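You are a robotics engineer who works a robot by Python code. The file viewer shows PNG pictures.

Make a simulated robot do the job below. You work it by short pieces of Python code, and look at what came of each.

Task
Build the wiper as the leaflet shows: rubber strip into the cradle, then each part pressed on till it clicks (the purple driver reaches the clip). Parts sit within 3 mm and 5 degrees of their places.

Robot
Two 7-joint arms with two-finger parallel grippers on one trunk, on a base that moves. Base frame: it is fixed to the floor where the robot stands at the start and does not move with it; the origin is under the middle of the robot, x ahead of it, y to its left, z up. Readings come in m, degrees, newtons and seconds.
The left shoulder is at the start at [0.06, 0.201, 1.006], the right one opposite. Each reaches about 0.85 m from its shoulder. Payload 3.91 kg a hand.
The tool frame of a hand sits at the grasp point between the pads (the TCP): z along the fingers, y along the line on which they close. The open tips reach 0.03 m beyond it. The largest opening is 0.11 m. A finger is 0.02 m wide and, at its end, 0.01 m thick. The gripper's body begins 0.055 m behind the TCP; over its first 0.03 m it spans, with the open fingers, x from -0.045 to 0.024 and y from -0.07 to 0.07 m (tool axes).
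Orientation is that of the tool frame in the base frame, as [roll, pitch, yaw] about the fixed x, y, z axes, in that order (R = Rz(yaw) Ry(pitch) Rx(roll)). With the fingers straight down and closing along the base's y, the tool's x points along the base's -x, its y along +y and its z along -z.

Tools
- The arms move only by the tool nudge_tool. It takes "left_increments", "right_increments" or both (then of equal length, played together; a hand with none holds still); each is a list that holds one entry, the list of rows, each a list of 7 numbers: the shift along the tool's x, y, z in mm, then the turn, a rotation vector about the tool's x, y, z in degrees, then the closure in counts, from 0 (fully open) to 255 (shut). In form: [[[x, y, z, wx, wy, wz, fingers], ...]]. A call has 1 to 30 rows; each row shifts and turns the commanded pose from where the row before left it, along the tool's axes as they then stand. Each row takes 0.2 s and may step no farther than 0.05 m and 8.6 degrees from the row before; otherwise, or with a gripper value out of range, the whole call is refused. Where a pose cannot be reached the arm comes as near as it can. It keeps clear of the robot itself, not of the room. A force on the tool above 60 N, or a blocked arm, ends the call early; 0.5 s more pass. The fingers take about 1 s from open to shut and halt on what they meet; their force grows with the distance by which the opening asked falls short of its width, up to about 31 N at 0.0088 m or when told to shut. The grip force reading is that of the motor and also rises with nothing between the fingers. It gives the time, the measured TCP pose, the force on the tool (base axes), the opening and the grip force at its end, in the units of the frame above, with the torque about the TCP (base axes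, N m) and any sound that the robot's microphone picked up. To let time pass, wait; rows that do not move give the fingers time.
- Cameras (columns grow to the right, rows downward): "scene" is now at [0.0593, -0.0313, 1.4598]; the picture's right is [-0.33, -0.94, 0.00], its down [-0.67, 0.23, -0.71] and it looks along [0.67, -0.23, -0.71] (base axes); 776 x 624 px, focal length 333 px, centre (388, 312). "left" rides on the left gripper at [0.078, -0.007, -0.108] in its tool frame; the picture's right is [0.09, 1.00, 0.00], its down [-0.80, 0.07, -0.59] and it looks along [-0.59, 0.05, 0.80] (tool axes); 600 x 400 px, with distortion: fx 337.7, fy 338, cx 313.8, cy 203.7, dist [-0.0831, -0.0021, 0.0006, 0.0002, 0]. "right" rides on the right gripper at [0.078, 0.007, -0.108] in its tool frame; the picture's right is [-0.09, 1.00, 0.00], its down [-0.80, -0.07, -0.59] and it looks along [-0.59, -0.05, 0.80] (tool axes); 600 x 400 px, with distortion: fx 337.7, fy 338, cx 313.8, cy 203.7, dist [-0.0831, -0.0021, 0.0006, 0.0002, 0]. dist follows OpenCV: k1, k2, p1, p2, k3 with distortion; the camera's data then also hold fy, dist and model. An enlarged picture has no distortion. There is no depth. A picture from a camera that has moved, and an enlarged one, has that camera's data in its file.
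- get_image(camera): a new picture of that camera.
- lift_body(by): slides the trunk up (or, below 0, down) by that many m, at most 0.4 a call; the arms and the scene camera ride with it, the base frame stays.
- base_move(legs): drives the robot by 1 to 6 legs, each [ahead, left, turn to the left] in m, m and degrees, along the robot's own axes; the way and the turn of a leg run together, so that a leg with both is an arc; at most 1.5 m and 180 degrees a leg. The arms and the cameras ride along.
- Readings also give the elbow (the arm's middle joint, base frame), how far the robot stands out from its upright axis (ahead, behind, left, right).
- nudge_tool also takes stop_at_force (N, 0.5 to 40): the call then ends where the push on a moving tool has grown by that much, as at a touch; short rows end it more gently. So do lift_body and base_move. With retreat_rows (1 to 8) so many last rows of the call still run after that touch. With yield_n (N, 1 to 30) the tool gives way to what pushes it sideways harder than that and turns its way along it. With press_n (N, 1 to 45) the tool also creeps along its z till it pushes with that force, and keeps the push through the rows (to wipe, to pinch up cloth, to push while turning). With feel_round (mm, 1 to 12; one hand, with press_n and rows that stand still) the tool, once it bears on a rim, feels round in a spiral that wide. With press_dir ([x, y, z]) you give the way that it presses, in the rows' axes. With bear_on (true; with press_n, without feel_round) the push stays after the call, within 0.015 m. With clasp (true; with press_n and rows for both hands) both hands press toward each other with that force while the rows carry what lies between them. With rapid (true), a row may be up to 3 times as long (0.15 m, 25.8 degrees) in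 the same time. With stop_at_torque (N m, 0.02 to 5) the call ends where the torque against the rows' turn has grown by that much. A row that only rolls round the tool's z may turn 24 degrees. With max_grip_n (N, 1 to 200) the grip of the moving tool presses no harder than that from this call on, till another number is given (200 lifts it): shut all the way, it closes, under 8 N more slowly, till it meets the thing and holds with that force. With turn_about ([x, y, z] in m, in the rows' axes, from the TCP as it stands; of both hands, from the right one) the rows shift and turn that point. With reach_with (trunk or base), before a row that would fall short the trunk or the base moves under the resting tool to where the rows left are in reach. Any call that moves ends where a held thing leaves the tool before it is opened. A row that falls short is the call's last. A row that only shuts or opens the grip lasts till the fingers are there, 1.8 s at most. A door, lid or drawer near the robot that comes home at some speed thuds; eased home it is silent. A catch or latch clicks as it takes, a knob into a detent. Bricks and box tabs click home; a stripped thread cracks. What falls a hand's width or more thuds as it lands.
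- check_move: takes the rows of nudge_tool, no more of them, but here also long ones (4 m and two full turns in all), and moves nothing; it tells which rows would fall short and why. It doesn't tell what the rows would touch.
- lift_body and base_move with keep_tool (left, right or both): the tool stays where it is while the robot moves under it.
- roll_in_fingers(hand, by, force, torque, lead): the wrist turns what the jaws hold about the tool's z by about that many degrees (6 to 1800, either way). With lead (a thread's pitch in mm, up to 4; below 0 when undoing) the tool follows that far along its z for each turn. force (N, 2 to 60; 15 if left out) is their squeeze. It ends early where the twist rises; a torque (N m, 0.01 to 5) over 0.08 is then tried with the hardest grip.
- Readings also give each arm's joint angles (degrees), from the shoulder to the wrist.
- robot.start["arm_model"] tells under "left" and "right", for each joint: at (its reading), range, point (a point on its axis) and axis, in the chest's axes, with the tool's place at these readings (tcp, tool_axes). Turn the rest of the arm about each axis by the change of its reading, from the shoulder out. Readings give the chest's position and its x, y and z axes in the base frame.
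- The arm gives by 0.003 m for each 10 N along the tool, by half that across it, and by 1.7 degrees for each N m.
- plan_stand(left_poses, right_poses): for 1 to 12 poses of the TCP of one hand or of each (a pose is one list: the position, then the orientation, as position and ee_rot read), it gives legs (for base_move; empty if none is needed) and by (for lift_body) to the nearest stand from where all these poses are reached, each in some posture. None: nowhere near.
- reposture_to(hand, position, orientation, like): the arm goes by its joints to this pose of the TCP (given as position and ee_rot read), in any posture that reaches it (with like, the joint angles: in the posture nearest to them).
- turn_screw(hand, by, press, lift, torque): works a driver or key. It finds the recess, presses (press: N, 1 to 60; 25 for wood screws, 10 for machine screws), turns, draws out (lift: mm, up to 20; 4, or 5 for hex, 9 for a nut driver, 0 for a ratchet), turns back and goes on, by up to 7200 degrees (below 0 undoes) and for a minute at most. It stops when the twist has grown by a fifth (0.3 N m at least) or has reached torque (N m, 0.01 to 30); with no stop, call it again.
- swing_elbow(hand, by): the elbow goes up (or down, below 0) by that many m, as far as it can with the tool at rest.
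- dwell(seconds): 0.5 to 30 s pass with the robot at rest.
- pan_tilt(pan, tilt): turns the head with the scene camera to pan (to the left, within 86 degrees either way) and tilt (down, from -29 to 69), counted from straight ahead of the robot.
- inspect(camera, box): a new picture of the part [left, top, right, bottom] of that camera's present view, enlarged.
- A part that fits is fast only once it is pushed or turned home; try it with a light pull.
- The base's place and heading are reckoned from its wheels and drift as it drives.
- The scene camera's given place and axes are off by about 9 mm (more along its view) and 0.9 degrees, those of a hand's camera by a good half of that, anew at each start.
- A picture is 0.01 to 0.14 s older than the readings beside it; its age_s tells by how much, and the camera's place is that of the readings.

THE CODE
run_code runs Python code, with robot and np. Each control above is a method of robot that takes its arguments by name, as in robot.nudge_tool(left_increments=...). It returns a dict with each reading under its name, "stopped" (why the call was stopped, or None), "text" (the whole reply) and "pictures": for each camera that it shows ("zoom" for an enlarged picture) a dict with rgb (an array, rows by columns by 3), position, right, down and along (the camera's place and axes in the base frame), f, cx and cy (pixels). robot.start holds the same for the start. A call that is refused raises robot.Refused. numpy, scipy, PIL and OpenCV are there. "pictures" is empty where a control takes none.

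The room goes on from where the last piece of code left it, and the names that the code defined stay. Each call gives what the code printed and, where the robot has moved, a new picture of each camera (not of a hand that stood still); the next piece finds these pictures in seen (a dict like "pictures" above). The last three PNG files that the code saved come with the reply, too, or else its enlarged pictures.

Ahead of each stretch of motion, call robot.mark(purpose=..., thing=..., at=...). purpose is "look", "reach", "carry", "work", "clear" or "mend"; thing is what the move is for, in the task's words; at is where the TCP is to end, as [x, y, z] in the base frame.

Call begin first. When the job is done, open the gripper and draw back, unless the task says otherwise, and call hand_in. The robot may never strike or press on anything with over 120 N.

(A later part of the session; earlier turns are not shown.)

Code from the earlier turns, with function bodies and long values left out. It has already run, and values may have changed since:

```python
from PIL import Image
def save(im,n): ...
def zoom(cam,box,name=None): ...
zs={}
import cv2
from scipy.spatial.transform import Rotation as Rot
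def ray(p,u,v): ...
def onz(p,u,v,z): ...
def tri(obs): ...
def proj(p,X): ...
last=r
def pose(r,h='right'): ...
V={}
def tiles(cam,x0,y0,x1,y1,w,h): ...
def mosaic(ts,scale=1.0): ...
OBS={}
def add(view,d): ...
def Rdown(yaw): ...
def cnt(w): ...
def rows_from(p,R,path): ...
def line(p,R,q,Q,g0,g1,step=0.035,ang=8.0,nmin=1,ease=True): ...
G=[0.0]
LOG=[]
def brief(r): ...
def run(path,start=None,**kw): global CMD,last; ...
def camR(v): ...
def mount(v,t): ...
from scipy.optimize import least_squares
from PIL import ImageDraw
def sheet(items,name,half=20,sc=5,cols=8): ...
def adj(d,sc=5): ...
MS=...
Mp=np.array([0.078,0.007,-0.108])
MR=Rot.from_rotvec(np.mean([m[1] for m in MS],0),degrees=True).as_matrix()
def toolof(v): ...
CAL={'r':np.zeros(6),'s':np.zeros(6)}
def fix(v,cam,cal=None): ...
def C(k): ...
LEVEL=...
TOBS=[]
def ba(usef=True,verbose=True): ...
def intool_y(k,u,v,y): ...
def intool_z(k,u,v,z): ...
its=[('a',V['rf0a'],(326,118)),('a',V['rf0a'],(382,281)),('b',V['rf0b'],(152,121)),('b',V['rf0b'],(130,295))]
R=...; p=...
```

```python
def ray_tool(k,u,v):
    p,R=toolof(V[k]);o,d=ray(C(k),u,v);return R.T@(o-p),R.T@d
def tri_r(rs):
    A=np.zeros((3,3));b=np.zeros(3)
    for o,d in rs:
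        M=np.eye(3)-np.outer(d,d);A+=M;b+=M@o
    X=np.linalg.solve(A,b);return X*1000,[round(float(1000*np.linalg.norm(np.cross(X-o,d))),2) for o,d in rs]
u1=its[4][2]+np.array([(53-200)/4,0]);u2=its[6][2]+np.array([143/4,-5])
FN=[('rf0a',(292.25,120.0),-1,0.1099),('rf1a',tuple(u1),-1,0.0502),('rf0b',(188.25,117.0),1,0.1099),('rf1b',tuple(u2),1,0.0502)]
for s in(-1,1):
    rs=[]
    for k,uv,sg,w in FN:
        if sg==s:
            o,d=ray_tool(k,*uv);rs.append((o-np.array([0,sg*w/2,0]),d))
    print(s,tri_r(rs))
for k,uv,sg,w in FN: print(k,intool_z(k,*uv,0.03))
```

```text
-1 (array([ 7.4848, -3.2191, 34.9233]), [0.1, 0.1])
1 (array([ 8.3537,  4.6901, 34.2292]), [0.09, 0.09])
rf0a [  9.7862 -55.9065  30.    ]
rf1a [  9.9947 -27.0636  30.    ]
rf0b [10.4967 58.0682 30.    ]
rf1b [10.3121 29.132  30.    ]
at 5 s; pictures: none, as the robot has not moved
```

```python
FC=[('rf0a',(326,117),-1,0.1099,1),('rf0a',(382.5,280),-1,0.1099,-1),('rf0b',(151.5,120),1,0.1099,1),('rf0b',(129,292),1,0.1099,-1)]
FP=np.array([0.009,0.004,0.0095,0.0])
def ba(verbose=True):
    global FP
    names=[n for n,o in OBS.items() if len(o)>=2];idx={n:i for i,n in enumerate(names)}
    X0=[tri([(C(k),*uv) for k,uv in OBS[n].items()])[0] for n in names]
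    used=set(k for n in names for k in OBS[n])|set(f[0] for f in FN+FC)
    TL={k:toolof(V[k]) for k in used if k[0]=='r'}
    def res(x,det=False):
        cal={'r':x[:6],'s':x[6:12]};fp=x[12:16];X=x[16:].reshape(-1,3);F={k:fix(V[k],k[0],cal) for k in used};out=[];lab=[]
        for n in names:
            for k,uv in OBS[n].items():
                e=proj(F[k],X[idx[n]])-uv;dist=np.linalg.norm(X[idx[n]]-F[k]['position']);mm=e/F[k]['f']*dist*1000
                out+=list(mm/(0.15 if k[0]=='r' else 0.25));lab.append((n,k,np.round(mm,2)))
        for g in LEVEL:
            z=np.array([X[idx[n]][2] for n in g if n in idx]);out+=list((z-z.mean())/0.0002)
        for k,uv,sg,w in FN:
            p,R=TL[k];mm=(proj(F[k],p+R@np.array([fp[0],sg*(w/2+fp[1]),0.03]))-uv)/F[k]['f']*160;out+=list(mm/0.25);lab.append(('fn',k,np.round(mm,2)))
        for k,uv,sg,w,sx in FC:
            p,R=TL[k];mm=(proj(F[k],p+R@np.array([sx*fp[2],sg*(w/2+fp[3]),0.03]))-uv)/F[k]['f']*160;out+=list(mm/0.3);lab.append(('fc',k,np.round(mm,2)))
        out+=list(x[:3]/0.004)+list(x[3:6]/0.009)+list(x[6:9]/0.010)+list(x[9:12]/0.015)
        return lab if det else np.array(out)
    s=least_squares(res,np.r_[CAL['r'],CAL['s'],FP,np.ravel(X0)],loss='soft_l1',x_scale=0.001)
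    CAL['r']=s.x[:6];CAL['s']=s.x[6:12];FP=s.x[12:16];cov=np.linalg.inv(s.jac.T@s.jac);sd=np.sqrt(np.diag(cov))
    PT={n:s.x[16:].reshape(-1,3)[idx[n]] for n in names}
    print('cost',s.cost,'n',len(s.fun),'FP',FP*1e3);print('hand',s.x[:3]*1e3,np.degrees(s.x[3:6]),'sd',sd[:3]*1e3,np.degrees(sd[3:6]));print('scene',s.x[6:9]*1e3,np.degrees(s.x[9:12]))
    if verbose:
        for n in names: print(n,PT[n],sd[16:].reshape(-1,3)[idx[n]]*1e3)
    print([(a,b,list(map(float,c))) for a,b,c in res(s.x,True) if np.abs(c).max()>0.3])
    return PT
PT=ba()
def crop(k,box,sc,name,gam=1.0,grid=None):
    x0,y0,x1,y1=box;im=cv2.resize(V[k]['rgb'][y0:y1,x0:x1],None,fx=sc,fy=sc,interpolation=cv2.INTER_CUBIC)
    im=(255*(im/255.)**gam).astype(np.uint8);save(im,name)
crop('r1',(200,560,800,760),3,'a.png');crop('r1',(820,660,1420,860),3,'b.png');crop('s1',(100,360,1130,500),1.9,'c.png')
```

```text
cost 13.0858535434329 n 168 FP [9.6432 4.0085 9.6478 0.564 ]
hand [-0.0955  1.2562 -3.5709] [-0.1813  0.1577  0.2481] sd [0.2371 0.2197 0.8094] [0.0601 0.075  0.0926]
scene [ -1.2289   0.5516 -24.827 ] [-0.6138  0.494   0.6974]
pFL [ 0.5904 -0.207   0.8649] [0.1413 0.2002 0.5842]
pFR [ 0.5765 -0.2595  0.8649] [0.2086 0.2205 0.582 ]
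pNL [ 0.559  -0.1988  0.8648] [0.178  0.1967 0.5808]
pNR [ 0.5453 -0.2513  0.8649] [0.221  0.2202 0.5694]
cFL [ 0.649  -0.0307  0.8154] [0.3936 0.4194 0.7798]
cFR [ 0.5408 -0.4417  0.8154] [0.5388 0.4863 0.7913]
cNR [ 0.4872 -0.4274  0.8153] [0.5278 0.4583 0.792 ]
cNL [ 0.5952 -0.0167  0.8153] [0.3717 0.4325 0.7689]
g1a [ 0.8386 -0.093   0.8065] [0.62   0.6249 1.034 ]
g1b [ 0.8121 -0.1537  0.8065] [0.5353 0.5473 1.035 ]
g2a [ 0.7997 -0.205   0.8065] [0.4464 0.5129 1.0147]
g2b [ 0.7847 -0.2695  0.8065] [0.4499 0.4842 1.0349]
g3a [ 0.7732 -0.3396  0.8065] [0.5057 0.5023 1.0589]
g3b [ 0.7537 -0.4028  0.8065] [0.5898 0.5598 1.0475]
g4a [ 0.6657 -0.3831  0.8065] [0.4866 0.416  1.0397]
g4b [ 0.6603 -0.4489  0.8065] [0.5833 0.5046 1.0415]
m1b [ 0.7671 -0.1528  0.8065] [0.5685 0.4747 1.0791]
m2b [ 0.6979 -0.2001  0.8063] [0.4441 0.3531 1.0491]
bwa [ 0.7635 -0.183   0.8066] [0.5675 0.4601 1.1085]
bwb [ 0.7157 -0.3821  0.8065] [0.6114 0.523  1.1282]
lf1 [ 0.8279 -0.3269  0.8099] [0.6825 0.5841 1.1985]
lf2 [ 0.8623 -0.1965  0.8099] [0.6513 0.6303 1.1486]
bxFR [ 0.7486 -0.3291  0.8202] [0.4516 0.4575 1.0384]
bxFL [ 0.769  -0.2453  0.8201] [0.4218 0.4601 1.0125]
[]
at 5 s; pictures: a.png, b.png, c.png
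```

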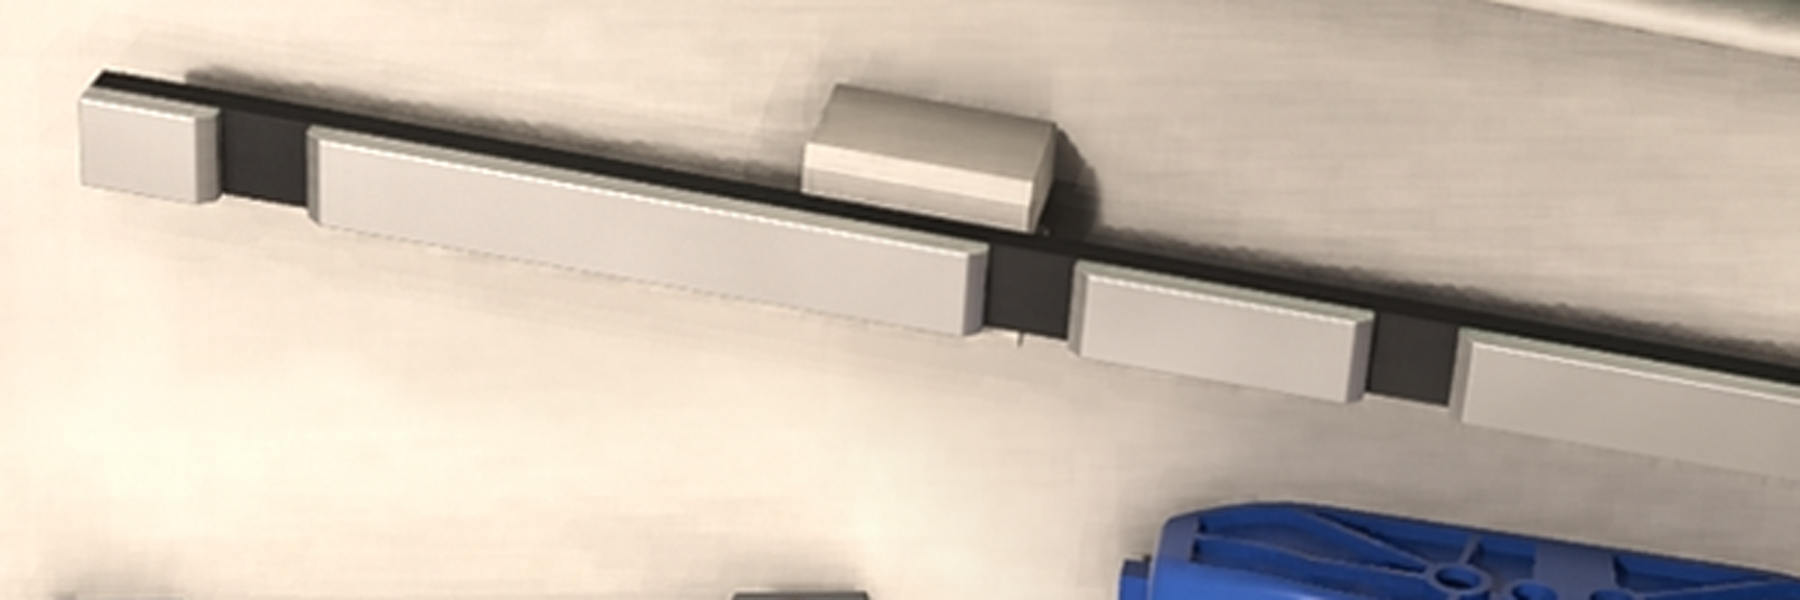

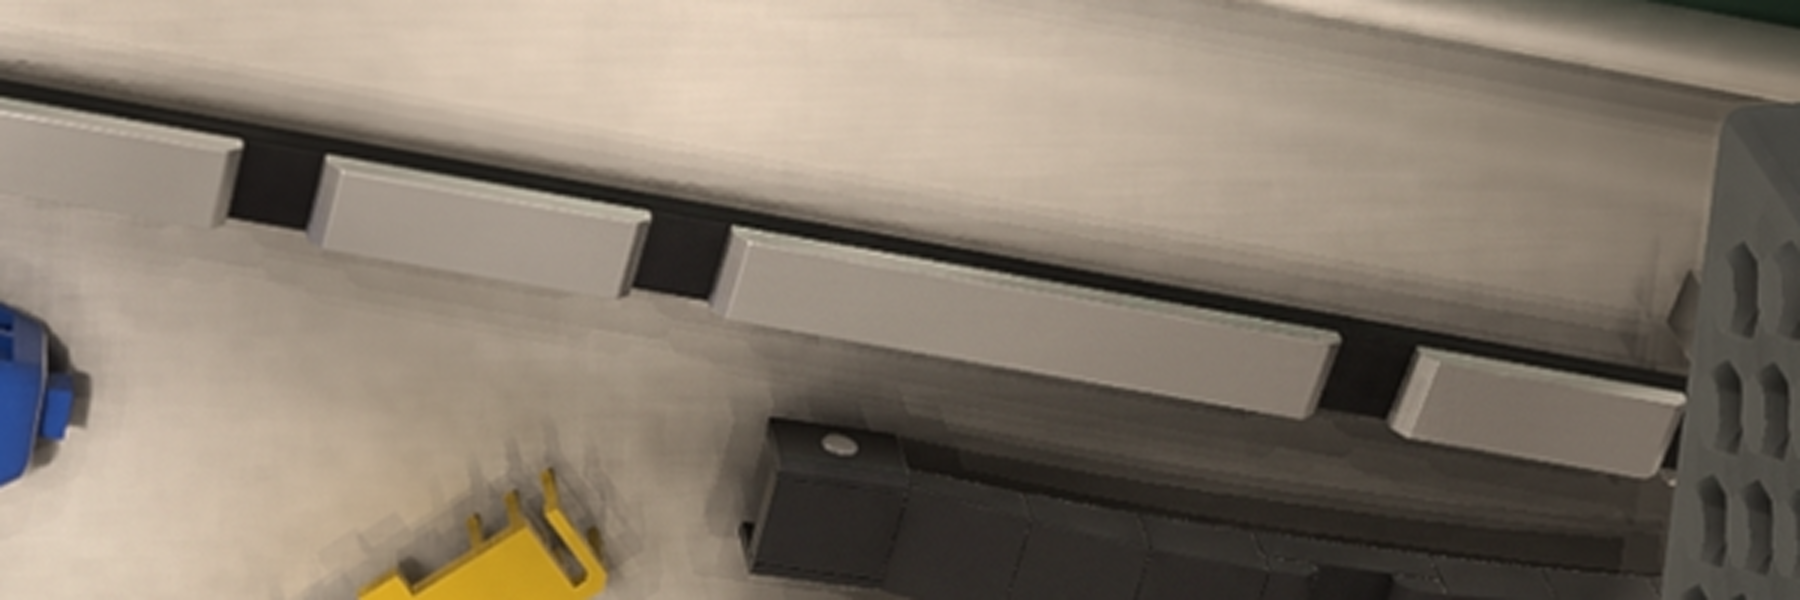

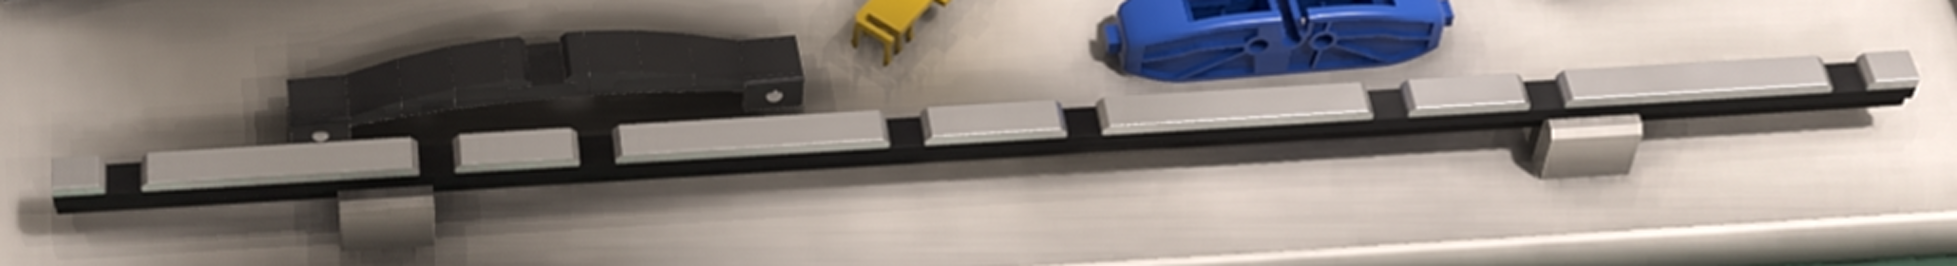

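```python
def setframe():
    global O,AU,AV,ANG
    c=np.mean([PT[k] for k in('pFL','pFR','pNL','pNR','cFL','cFR','cNL','cNR')],0);O=np.array([c[0],c[1],0])
    d=PT['cFL']+PT['cNL']-PT['cFR']-PT['cNR'];ANG=np.degrees(np.arctan2(d[1],d[0]))
    AV=np.array([np.cos(np.radians(ANG)),np.sin(np.radians(ANG)),0]);AU=np.array([AV[1],-AV[0],0]);print('frame',O,ANG)
setframe()
def T(X): X=np.array(X)-O;return np.array([X@AU,X@AV,X[2]])*1000
def W(u,v,z): return O+(AU*u+AV*v+np.array([0,0,z]))/1000
def ortho(k,u0,u1,v0,v1,z,sc=8,gam=1.0,tick=10):
    # picture: up = +u, left = +v
    v=C(k) if isinstance(k,str) else k
    H=int((u1-u0)*sc);Wd=int((v1-v0)*sc)
    uu=u1-(np.arange(H)+0.5)/sc;vv=v1-(np.arange(Wd)+0.5)/sc
    X=O+(uu[:,None,None]*AU+vv[None,:,None]*AV+np.array([0,0,z]))/1000-v['position']
    dz=X@v['along'];mx=v['cx']+v['f']*(X@v['right'])/dz-0.5;my=v['cy']+v['f']*(X@v['down'])/dz-0.5
    im=cv2.remap(v['rgb'],mx.astype(np.float32),my.astype(np.float32),cv2.INTER_CUBIC)
    im=Image.fromarray((255*(im/255.)**gam).astype(np.uint8));d=ImageDraw.Draw(im)
    if tick:
        for a in range(int(np.ceil(v0/tick))*tick,int(v1)+1,tick):
            x=(v1-a)*sc;d.line([x,0,x,8],fill=(255,0,0));d.text((x+2,8),str(a),fill=(255,0,0))
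        for a in range(int(np.ceil(u0/tick))*tick,int(u1)+1,tick):
            y=(u1-a)*sc;d.line([0,y,8,y],fill=(255,0,0));d.text((10,y-5),str(a),fill=(255,0,0))
    return np.array(im)
def tr(*obs):
    X,e=tri([(C(k),u,v) for k,u,v in obs]);return T(X),[float(x) for x in e]
A=lambda u,v:('r1',200+u/3,560+v/3);B=lambda u,v:('r1',820+u/3,660+v/3);Cc=lambda u,v:('s1',100+u/1.9,360+v/1.9)
print(tr(B(323,249),Cc(1058,100),('r2',982,285)),tr(B(620,298),Cc(925,106),('r2',992,398)),tr(A(80,184),Cc(1911,51)),tr(B(1652,477),Cc(457,134)))
for n in PT: print(n,T(PT[n]).round(1))
save(np.vstack([ortho(k,65,105,-40,60,820,sc=12) for k in('r1','r2','s1')]),'a.png')
save(np.vstack([ortho(k,-20,20,160,220,822,sc=12) for k in('r1','s1')]),'b.png')
```

```text
frame [ 0.5679 -0.2291  0.    ] 75.26244580258096
(array([ 96.8128,   3.7788, 825.4368]), [0.2, 0.3, 0.1]) (array([ 97.5924,  32.0802, 825.3661]), [0.3, 0.2, 0.1]) (array([  92.6915, -183.1225,  824.4072]), [0.2, 0.2]) (array([ 99.9103, 132.4117, 825.3976]), [0.1, 0.1])
pFL [ 16.1  27.1 864.9]
pFR [ 16.  -27.1 864.9]
pNL [-16.3  27.  864.8]
pNR [-16.3 -27.2 864.9]
cFL [ 27.9 212.5 815.4]
cFR [  27.9 -212.4  815.4]
cNR [ -27.6 -212.3  815.3]
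cNL [-27.7 212.4 815.3]
g1a [227.2 200.5 806.5]
g1b [217.  135.  806.5]
g2a [218.   82.3 806.5]
g2b [219.9  16.1 806.5]
g3a [226.7 -54.6 806.5]
g3b [ 223.8 -120.7  806.5]
g4a [ 133.7 -124.   806.5]
g4b [ 145.2 -189.1  806.5]
m1b [173.2 124.4 806.5]
m2b [118.3  61.1 806.3]
bwa [177.4  94.3 806.6]
bwb [ 181.8 -110.3  806.5]
lf1 [276.2 -28.4 809.9]
lf2 [276.4 106.4 809.9]
bxFR [200.2 -50.7 820.2]
bxFL [198.6  35.5 820.1]
at 5 s; pictures: a.png, b.png
```

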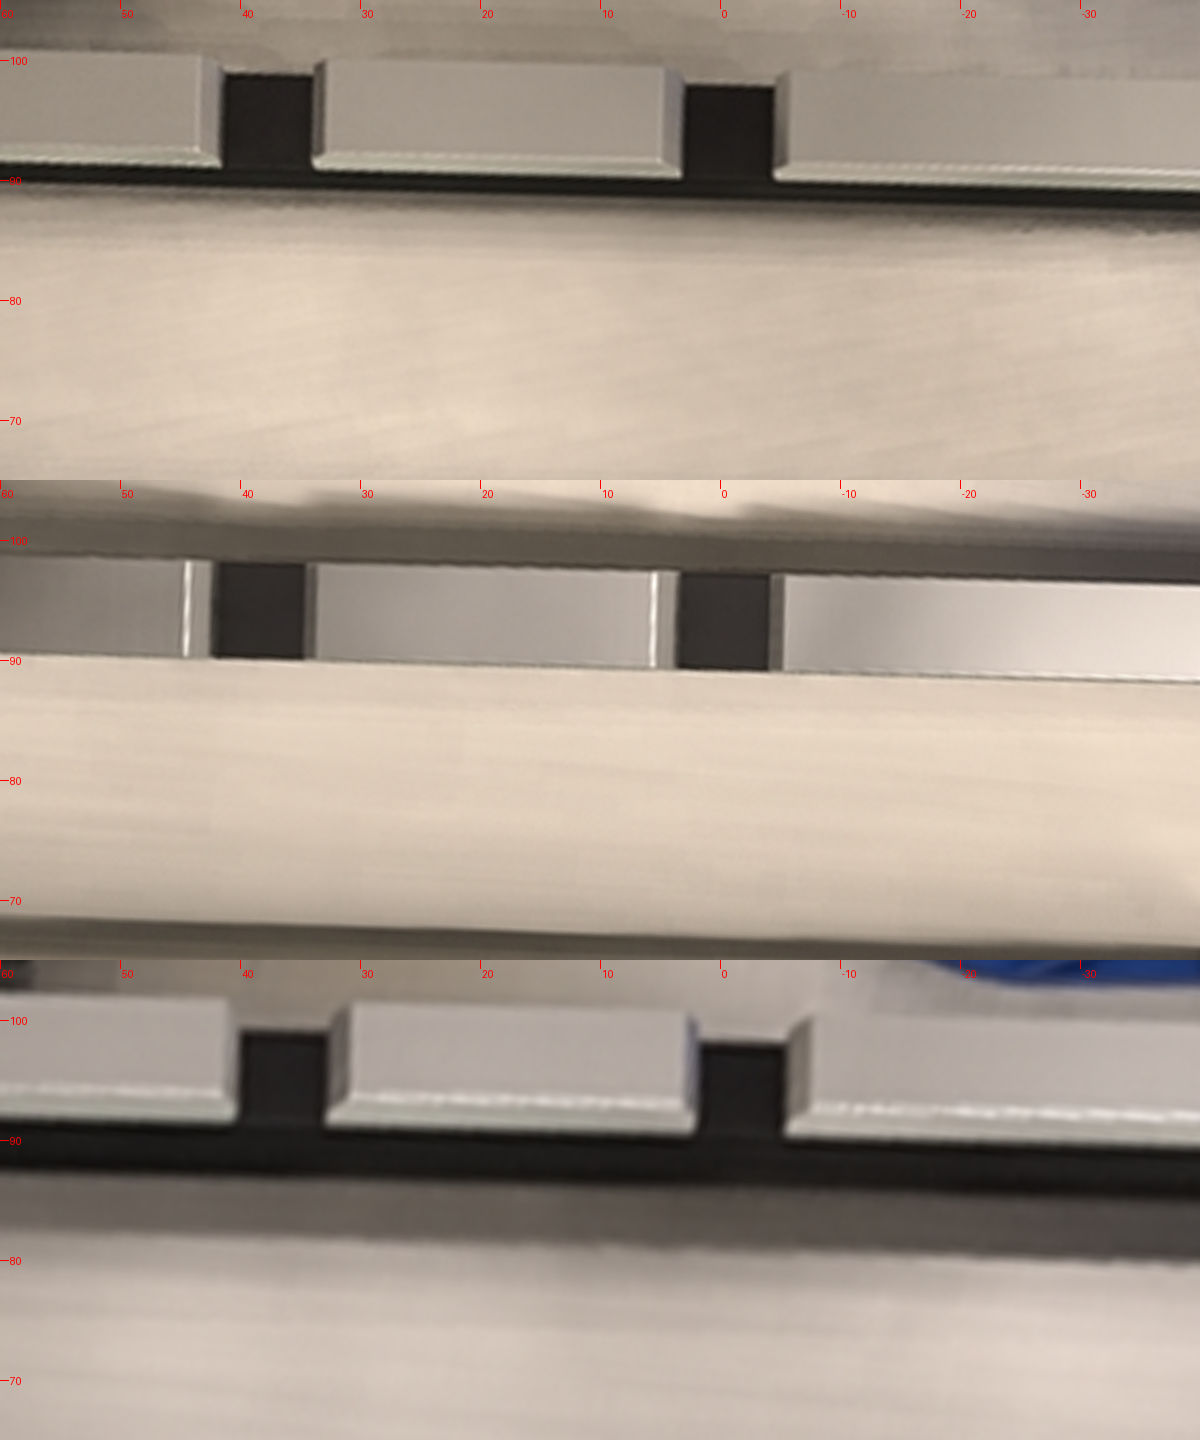

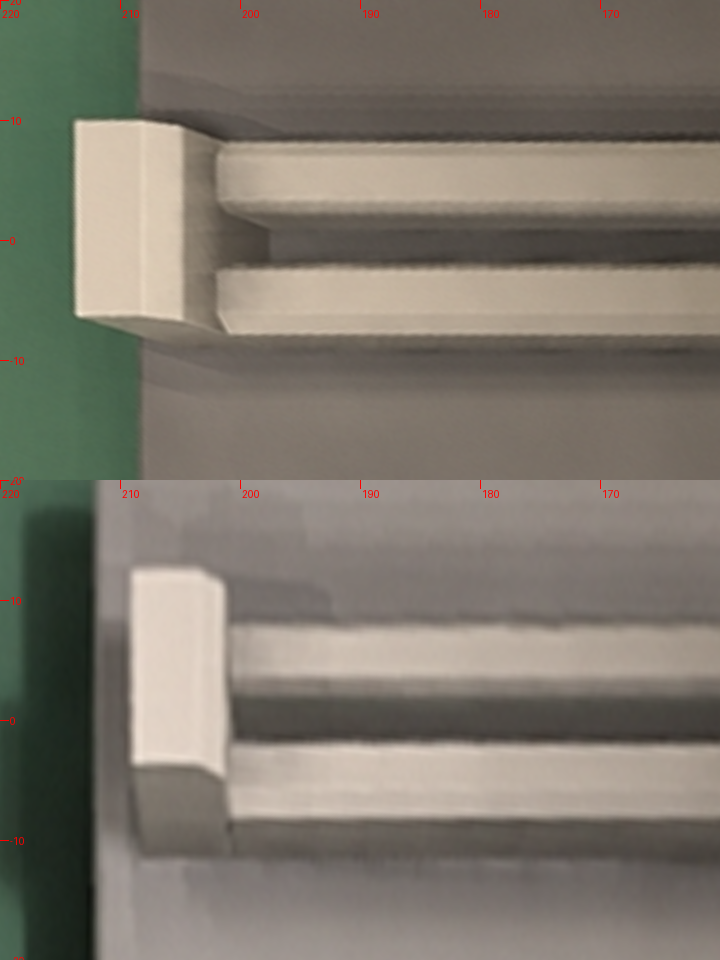

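```python
def cur():
    v=last['pictures'].get('right') if last.get('pictures') else None
    if v is None: v=robot.get_image(camera='right')['pictures']['right']
    return toolof(v)
def state(tag=''):
    p,R=cur();x=R[:,0];a=np.degrees(np.arctan2(-x@AU,-x@AV))
    tip=p+R[:,2]*0.03
    print(tag,'tip uvz',T(tip).round(2),'turn(du/dv deg)',round(a,2),'lean u,v deg',np.degrees([R[:,2]@AU,R[:,2]@AV]).round(2))
def Rt(a): return Rdown(ANG-a-180)   # a: slope du/dv of the part, degrees
def TIP(u,v,z,R=None):
    return W(u,v,z)-(R[:,2] if R is not None else np.array([0,0,-1.]))*0.03
def run(path,**kw):
    global last,CMD
    p,R=cur();rows=rows_from(p,R,path)
    r=robot.nudge_tool(right_increments=[rows],**kw);last=r;G[0]=path[-1][2];CMD=(path[-1][0],path[-1][1]);LOG.append((CMD,r['text']))
    brief(r);q,Q=cur();MS.append(mount(r['pictures']['right'],pose(r)))
    print('   err uvz mm',(T(q+Q[:,2]*.03)-T(CMD[0]+CMD[1][:,2]*.03)).round(2));state('  ')
    return r
def snap(k,box=(150,0,480,270),w=132,h=88):
    V[k]=mosaic(tiles('right',*box,w,h));return V[k]
state()
q=TIP(93.3,17.9,838)
robot.mark(purpose='reach',thing='rubber strip',at=list(TIP(93.3,17.9,821)))
p,R=cur();r=run(line(p,R,q,Rt(1.31),G[0],cnt(0.022),step=0.03))
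snap('r3',(120,0,600,280),160,107);save(V['r3']['rgb'],'a.png')
```

```text
tip uvz [ 92.16  17.55 941.1 ] turn(du/dv deg) 0.57 lean u,v deg [0.26 0.12]
t 6.9 pos [0.6633, -0.2335, 0.868] rot [179.6, 0.0, -106.2] F [0.7, -0.2, 0.3] T [0.01, 0.0, 0.02] w 0.0222 gf 0.0 stopped None
   >> right joints allow a turn about the tool's z of: [300.0, -120.0]
Traceback (most recent call last):
  File "code19", line 24, in <module>
    p,R=cur();r=run(line(p,R,q,Rt(1.31),G[0],cnt(0.022),step=0.03))
                ~~~^^^^^^^^^^^^^^^^^^^^^^^^^^^^^^^^^^^^^^^^^^^^^^^^
  File "code19", line 16, in run
    brief(r);q,Q=cur();MS.append(mount(r['pictures']['right'],pose(r)))
                                       ~~~~~~~~~~~~~^^^^^^^^^
KeyError: 'right'
at 7 s; pictures: scene, right
```

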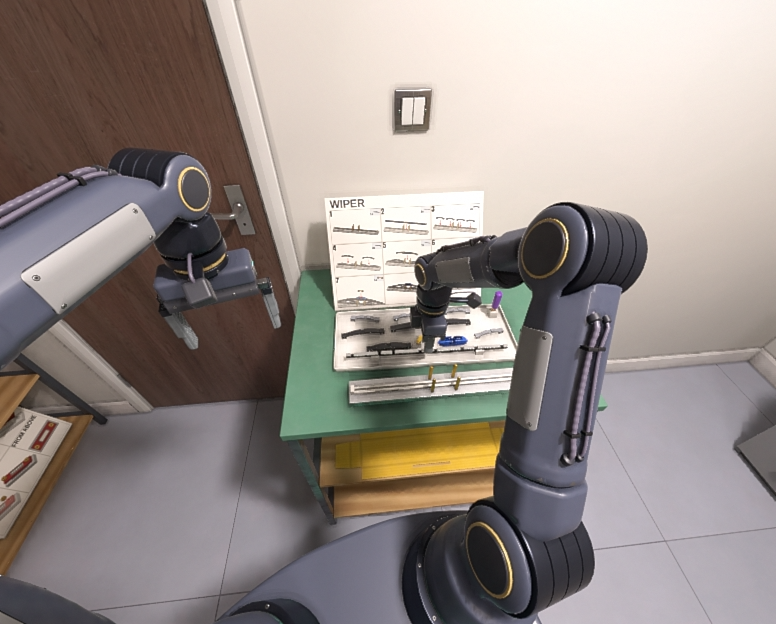

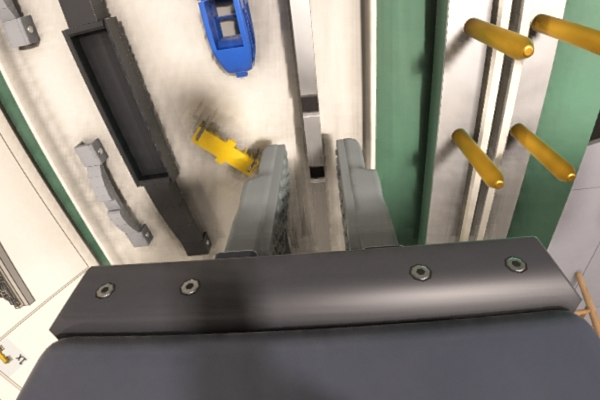

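```python
CAMV={}
def cur():
    if CAMV.get('r') is not last:
        CAMV['v']=robot.get_image(camera='right')['pictures']['right'];CAMV['r']=last
        MS.append(mount(CAMV['v'],pose(last)))
    return toolof(CAMV['v'])
def run(path,**kw):
    global last,CMD
    p,R=cur();rows=rows_from(p,R,path)
    r=robot.nudge_tool(right_increments=[rows],**kw);last=r;G[0]=path[-1][2];CMD=(path[-1][0],path[-1][1]);LOG.append((CMD,r['text']))
    brief(r);q,Q=cur()
    print('   err uvz mm',(T(q+Q[:,2]*.03)-T(CMD[0]+CMD[1][:,2]*.03)).round(2));state('  ')
    return r
state();print(MS[-1])
snap('r3',(0,0,600,280),160,107);save(V['r3']['rgb'],'a.png')
its=[(n,V['r3'],proj(C('r3'),PT[n])) for n in ('pFL','pFR','pNL','g2a','g2b','g3a','bxFR','bxFL','bwa')]
sheet(its,'b.png',cols=9)
```

```text
tip uvz [ 93.95  20.73 839.94] turn(du/dv deg) 1.46 lean u,v deg [-0.23  0.06]
(array([  77.4019,    6.6044, -109.8566]), array([-27.5439, -30.2606,  91.4405]))
at 7 s; pictures: b.png
```

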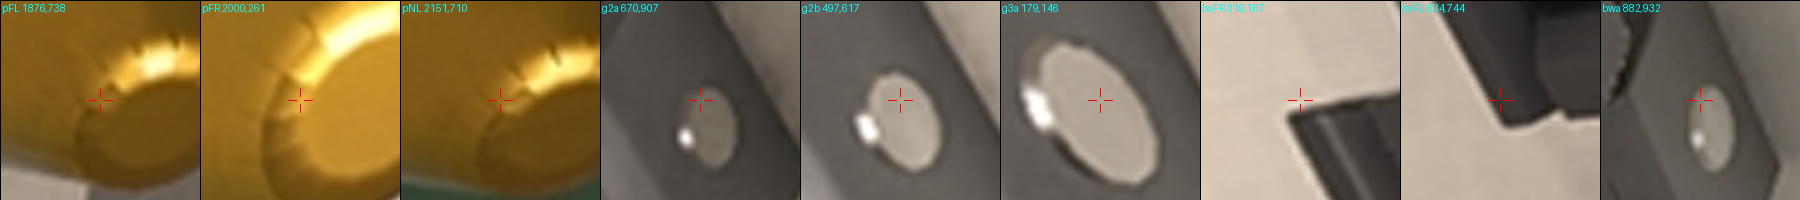

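```python
add('r3',{n:tuple(uv) for n,_,uv in its})
adj({n:{'r3':d} for n,d in {'pFL':(52,22),'pFR':(62,12),'pNL':(55,28),'g2a':(7,28),'g2b':(1,23),'g3a':(-4,14),'bxFR':(-13,17),'bxFL':(3,29),'bwa':(9,29)}.items()})
sheet([(n,V['r3'],OBS[n]['r3']) for n,_,_ in its],'a.png',cols=9,half=25,sc=4)
PT=ba(False);setframe();print([np.round(m[0],1) for m in MS])
save(cv2.resize(V['r3']['rgb'],None,fx=0.8,fy=0.8),'b.png')
```

```text
cost 49.596175394145696 n 186 FP [9.5994 3.8695 9.6204 0.3865]
hand [-0.3651  1.1092 -3.0871] [-0.2187  0.2244  0.2651] sd [0.224  0.1938 0.6617] [0.0383 0.0724 0.0908]
scene [ -0.2756   0.5219 -22.5182] [-0.5976  0.4636  0.7036]
[('pFL', 'r2', [0.58, 0.05]), ('pFL', 'r3', [-0.35, -0.05]), ('pFR', 'r2', [0.71, -0.09]), ('pNL', 'r2', [0.86, 0.08]), ('g2a', 'r2', [0.16, 0.45]), ('g2a', 'r3', [-0.31, -0.21]), ('g2b', 'r2', [0.1, 0.31]), ('g3a', 's1', [0.01, 0.31]), ('g3a', 'r2', [0.07, 0.33]), ('g3a', 'r3', [-0.36, -0.08]), ('lf1', 'r2', [-0.13, 0.33]), ('lf1', 's1', [0.16, 0.31]), ('bxFL', 'r2', [0.28, 0.41])]
frame [ 0.5679 -0.2291  0.    ] 75.27289665934588
[array([  76.6,    7.5, -109.9]), array([  77. ,    8.4, -108.1]), array([  78.4,    5.2, -108.1]), array([  77.4,    6.6, -109.9])]
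at 7 s; pictures: a.png, b.png
```

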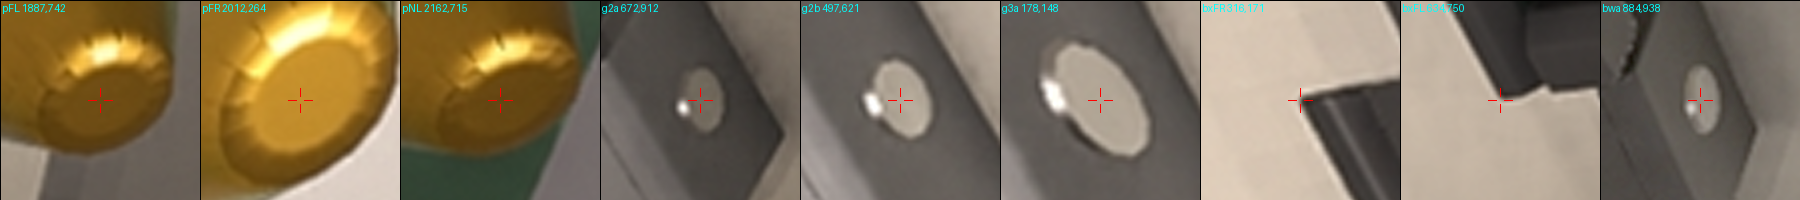

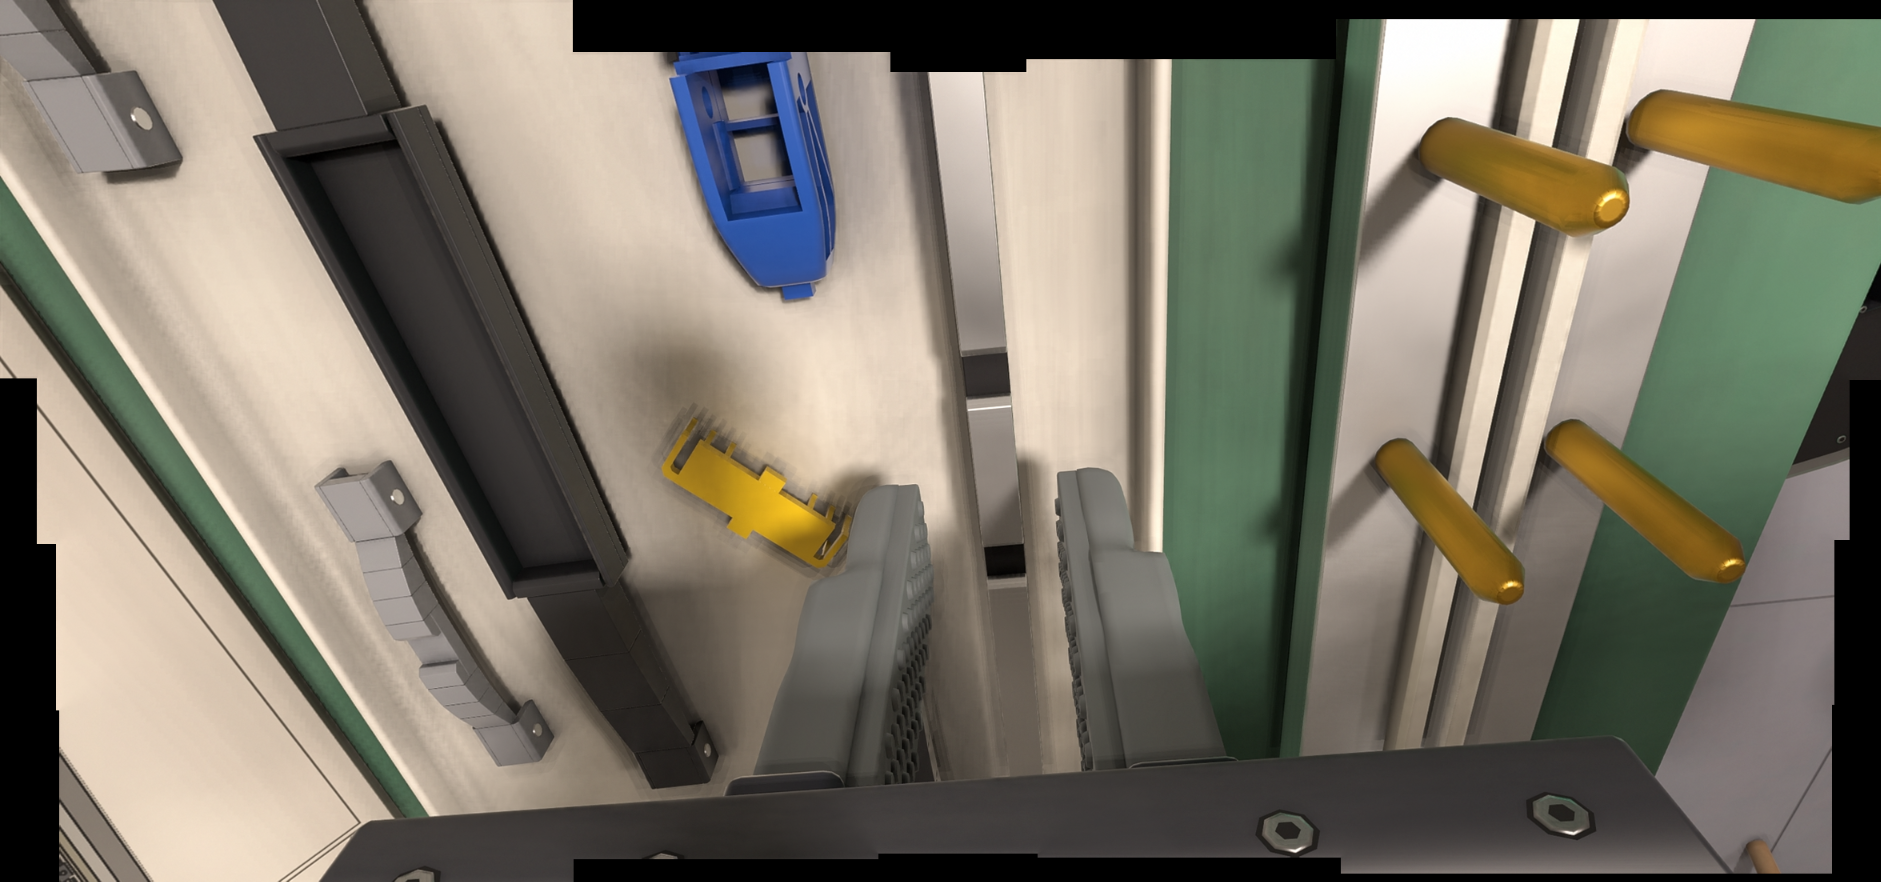

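```python
DV={}
def dev(v,d):
    # small world-frame shift and turn about the camera place
    R=Rot.from_rotvec(d[3:]).as_matrix();o=dict(v);o.update(position=v['position']+d[:3],right=R@v['right'],down=R@v['down'],along=R@v['along']);return o
def C(k):
    v=fix(V[k],k[0]);return dev(v,DV[k]) if k in DV else v
Mc=lambda cal=None:(Mp+MR@(cal or CAL)['r'][:3],MR@Rot.from_rotvec((cal or CAL)['r'][3:]).as_matrix())
def tooltrue(v):
    mp,mr=Mc();R=camR(v)@mr.T;return v['position']-R@mp,R
def ba(verbose=True,sp=0.0007,sr=0.0015):
    global FP
    names=[n for n,o in OBS.items() if len(o)>=2];idx={n:i for i,n in enumerate(names)}
    X0=[tri([(C(k),*uv) for k,uv in OBS[n].items()])[0] for n in names]
    vs=sorted(set(k for n in names for k in OBS[n]));rv=[k for k in vs if k[0]=='r'];nv=len(rv)
    fv=set(f[0] for f in FN+FC);TL={k:toolof(V[k]) for k in fv}
    def res(x,det=False):
        cal={'r':x[:6],'s':x[6:12]};fp=x[12:16];D=x[16:16+6*nv].reshape(-1,6);X=x[16+6*nv:].reshape(-1,3)
        F={k:fix(V[k],k[0],cal) for k in list(fv)+vs};out=[];lab=[]
        for i,k in enumerate(rv): F[k]=dev(F[k],D[i]);out+=list(D[i,:3]/sp)+list(D[i,3:]/sr)
        for n in names:
            for k,uv in OBS[n].items():
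                e=proj(F[k],X[idx[n]])-uv;dist=np.linalg.norm(X[idx[n]]-F[k]['position']);mm=e/F[k]['f']*dist*1000
                out+=list(mm/(0.12 if k[0]=='r' else 0.2));lab.append((n,k,np.round(mm,2)))
        for g in LEVEL:
            z=np.array([X[idx[n]][2] for n in g if n in idx]);out+=list((z-z.mean())/0.0002)
        for k,uv,sg,w in FN:
            p,R=TL[k];mm=(proj(F[k],p+R@np.array([fp[0],sg*(w/2+fp[1]),0.03]))-uv)/F[k]['f']*160;out+=list(mm/0.2);lab.append(('fn',k,np.round(mm,2)))
        for k,uv,sg,w,sx in FC:
            p,R=TL[k];mm=(proj(F[k],p+R@np.array([sx*fp[2],sg*(w/2+fp[3]),0.03]))-uv)/F[k]['f']*160;out+=list(mm/0.3);lab.append(('fc',k,np.round(mm,2)))
        out+=list(x[:3]/0.004)+list(x[3:6]/0.009)+list(x[6:9]/np.array([0.006,0.006,0.014]))+list(x[9:12]/0.012)
        return lab if det else np.array(out)
    s=least_squares(res,np.r_[CAL['r'],CAL['s'],FP,np.ravel([DV.get(k,np.zeros(6)) for k in rv]),np.ravel(X0)],loss='soft_l1',x_scale=0.001)
    CAL['r']=s.x[:6];CAL['s']=s.x[6:12];FP=s.x[12:16];cov=np.linalg.inv(s.jac.T@s.jac);sd=np.sqrt(np.diag(cov))
    for i,k in enumerate(rv): DV[k]=s.x[16+6*i:22+6*i];print(k,(DV[k][:3]*1e3).round(2),np.degrees(DV[k][3:]).round(2))
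    PT={n:s.x[16+6*nv:].reshape(-1,3)[idx[n]] for n in names}
    print('cost',s.cost,'n',len(s.fun),'FP',FP*1e3);print('hand',s.x[:3]*1e3,np.degrees(s.x[3:6]),'sd',sd[:3]*1e3,np.degrees(sd[3:6]));print('scene',s.x[6:9]*1e3,np.degrees(s.x[9:12]))
    print([(a,b,list(map(float,c))) for a,b,c in res(s.x,True) if np.abs(c).max()>0.25])
    return PT
adj({'pFR':{'r3':(8,-5)},'pFL':{'r3':(2,2)},'pNL':{'r3':(6,0)}},4)
PT=ba();setframe()
for n in PT: print(n,T(PT[n]).round(1),end='; ')
def tipview(k):
    p,R=tooltrue(C(k));x=R[:,0];print(k,'tip',T(p+R[:,2]*.03).round(2),'turn',np.degrees(np.arctan2(-x@AU,-x@AV)).round(2),'lean',np.degrees([R[:,2]@AU,R[:,2]@AV]).round(2))
print();tipview('r2');tipview('r3');state()
save(np.vstack([ortho(k,80,105,-40,60,825.2,sc=12) for k in('r1','r2','r3','s1')]),'a.png')
```

```text
r1 [ 0.5   0.17 -0.01] [-0.01 -0.03  0.  ]
r2 [-0.38  0.05  0.31] [0.01 0.03 0.07]
r3 [-0.06 -0.25 -0.33] [-0.03  0.01 -0.04]
cost 15.200585900438426 n 204 FP [9.5713 3.8451 9.5967 0.3412]
hand [ 0.0216  1.5697 -2.8775] [-0.0472  0.103   0.2692] sd [0.3245 0.3212 0.9412] [0.094  0.1085 0.0828]
scene [ -1.1236  -0.1917 -21.1231] [-0.66    0.5671  0.6948]
[('g3a', 's1', [-0.03, 0.26]), ('bxFR', 's1', [-0.31, -0.11])]
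frame [ 0.5679 -0.2294  0.    ] 75.23271042094032
pFL [ 16.   27.  866.1]; pFR [ 16.  -26.9 866.2]; pNL [-16.2  26.9 866. ]; pNR [-16.1 -27.  866.2]; cFL [ 27.7 211.2 817.1]; cFR [  27.7 -211.3  817. ]; cNR [ -27.5 -211.1  817. ]; cNL [-27.6 211.2 817. ]; g1a [225.6 199.2 808.1]; g1b [215.5 134.2 808.1]; g2a [216.4  81.7 808.1]; g2b [218.4  16.  808.1]; g3a [225.3 -54.3 808.1]; g3b [ 222.4 -120.   808.1]; g4a [ 132.9 -123.3  808.1]; g4b [ 144.4 -188.   808.1]; m1b [172.  123.7 808. ]; m2b [117.5  60.7 808. ]; bwa [176.2  93.7 808.2]; bwb [ 180.7 -109.7  808.1]; lf1 [274.4 -28.2 811.6]; lf2 [274.3 105.6 811.6]; bxFR [198.9 -50.4 821.9]; bxFL [197.2  35.3 821.9]; 
r2 tip [ 91.58  17.89 941.41] turn 0.47 lean [0.23 0.12]
r3 tip [ 93.95  20.76 839.57] turn 1.47 lean [-0.24  0.03]
 tip uvz [ 93.91  21.1  839.94] turn(du/dv deg) 1.43 lean u,v deg [-0.23  0.06]
at 7 s; pictures: a.png
```

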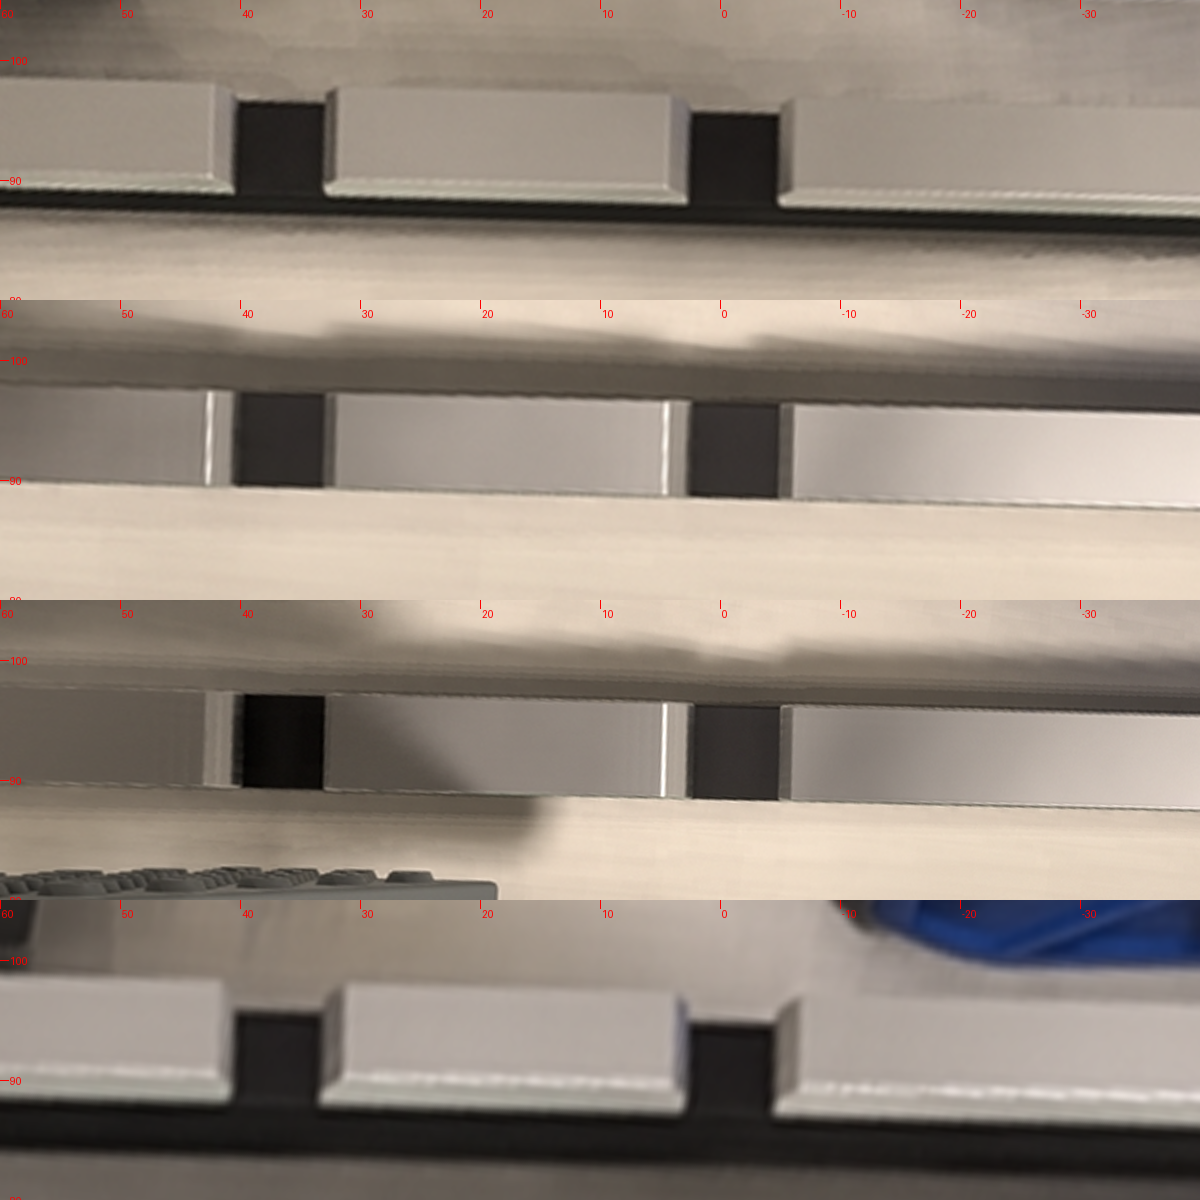

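```python
p,R=cur();r=run(line(p,R,TIP(92.9,18.1,822.6),Rt(1.31),G[0],cnt(0.018),step=0.01,nmin=3))
```

```text
t 8.1 pos [0.6597, -0.2384, 0.8503] rot [-179.8, 0.0, -106.2] F [-0.2, -0.4, 0.0] T [0.02, 0.02, 0.01] w 0.0183 gf 0.1 stopped None
   >> right joints allow a turn about the tool's z of: [300.0, -120.0]
   err uvz mm [-1.22 -2.55  0.29]
   tip uvz [ 91.68  15.55 822.89] turn(du/dv deg) 1.56 lean u,v deg [0.13 0.05]
at 8 s; pictures: scene, right
```

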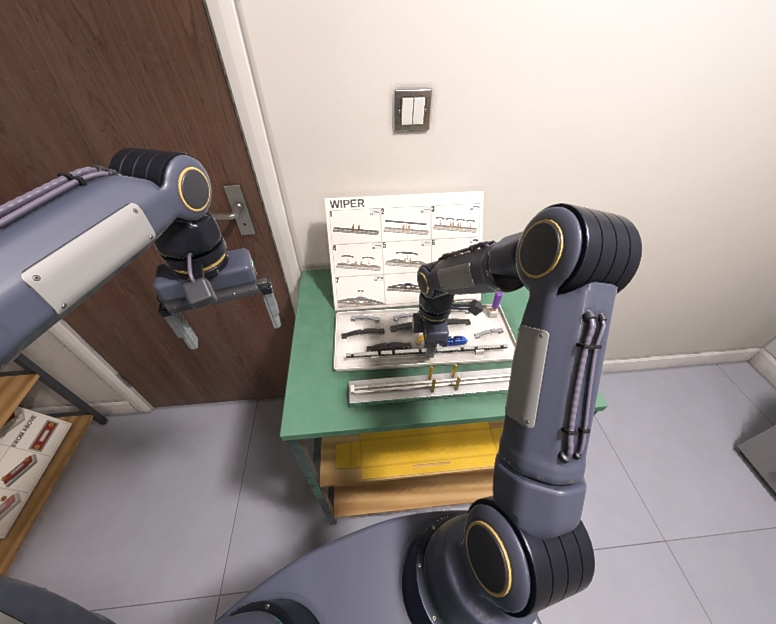

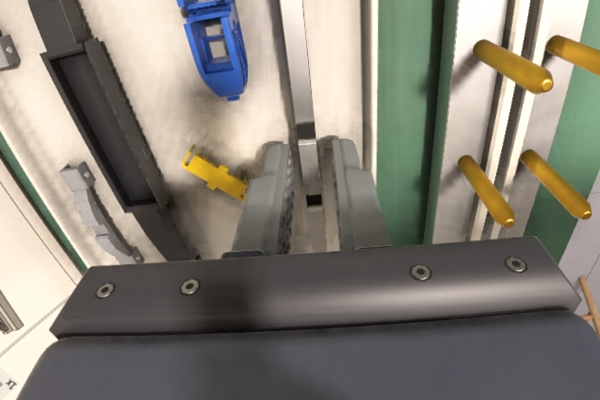

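```python
p,R=cur();q=TIP(92.9,17.9,822.5);path=line(p,R,q,Rt(1.31),G[0],cnt(0.013),nmin=2);path.append(path[-1]);r=run(path)
z=zoom('right',[250,100,370,180],'a.png')
```

```text
t 9.0 pos [0.6606, -0.2353, 0.8494] rot [180.0, 0.1, -105.7] F [-0.1, 0.0, -0.6] T [-0.01, -0.03, 0.02] w 0.0134 gf 0.0 stopped None
   >> right joints allow a turn about the tool's z of: [300.0, -120.0]
   err uvz mm [-1.53 -0.76 -1.94]
   tip uvz [ 91.37  17.14 820.56] turn(du/dv deg) 1.0 lean u,v deg [0.02 0.04]
at 9 s; pictures: scene, right, a.png
```

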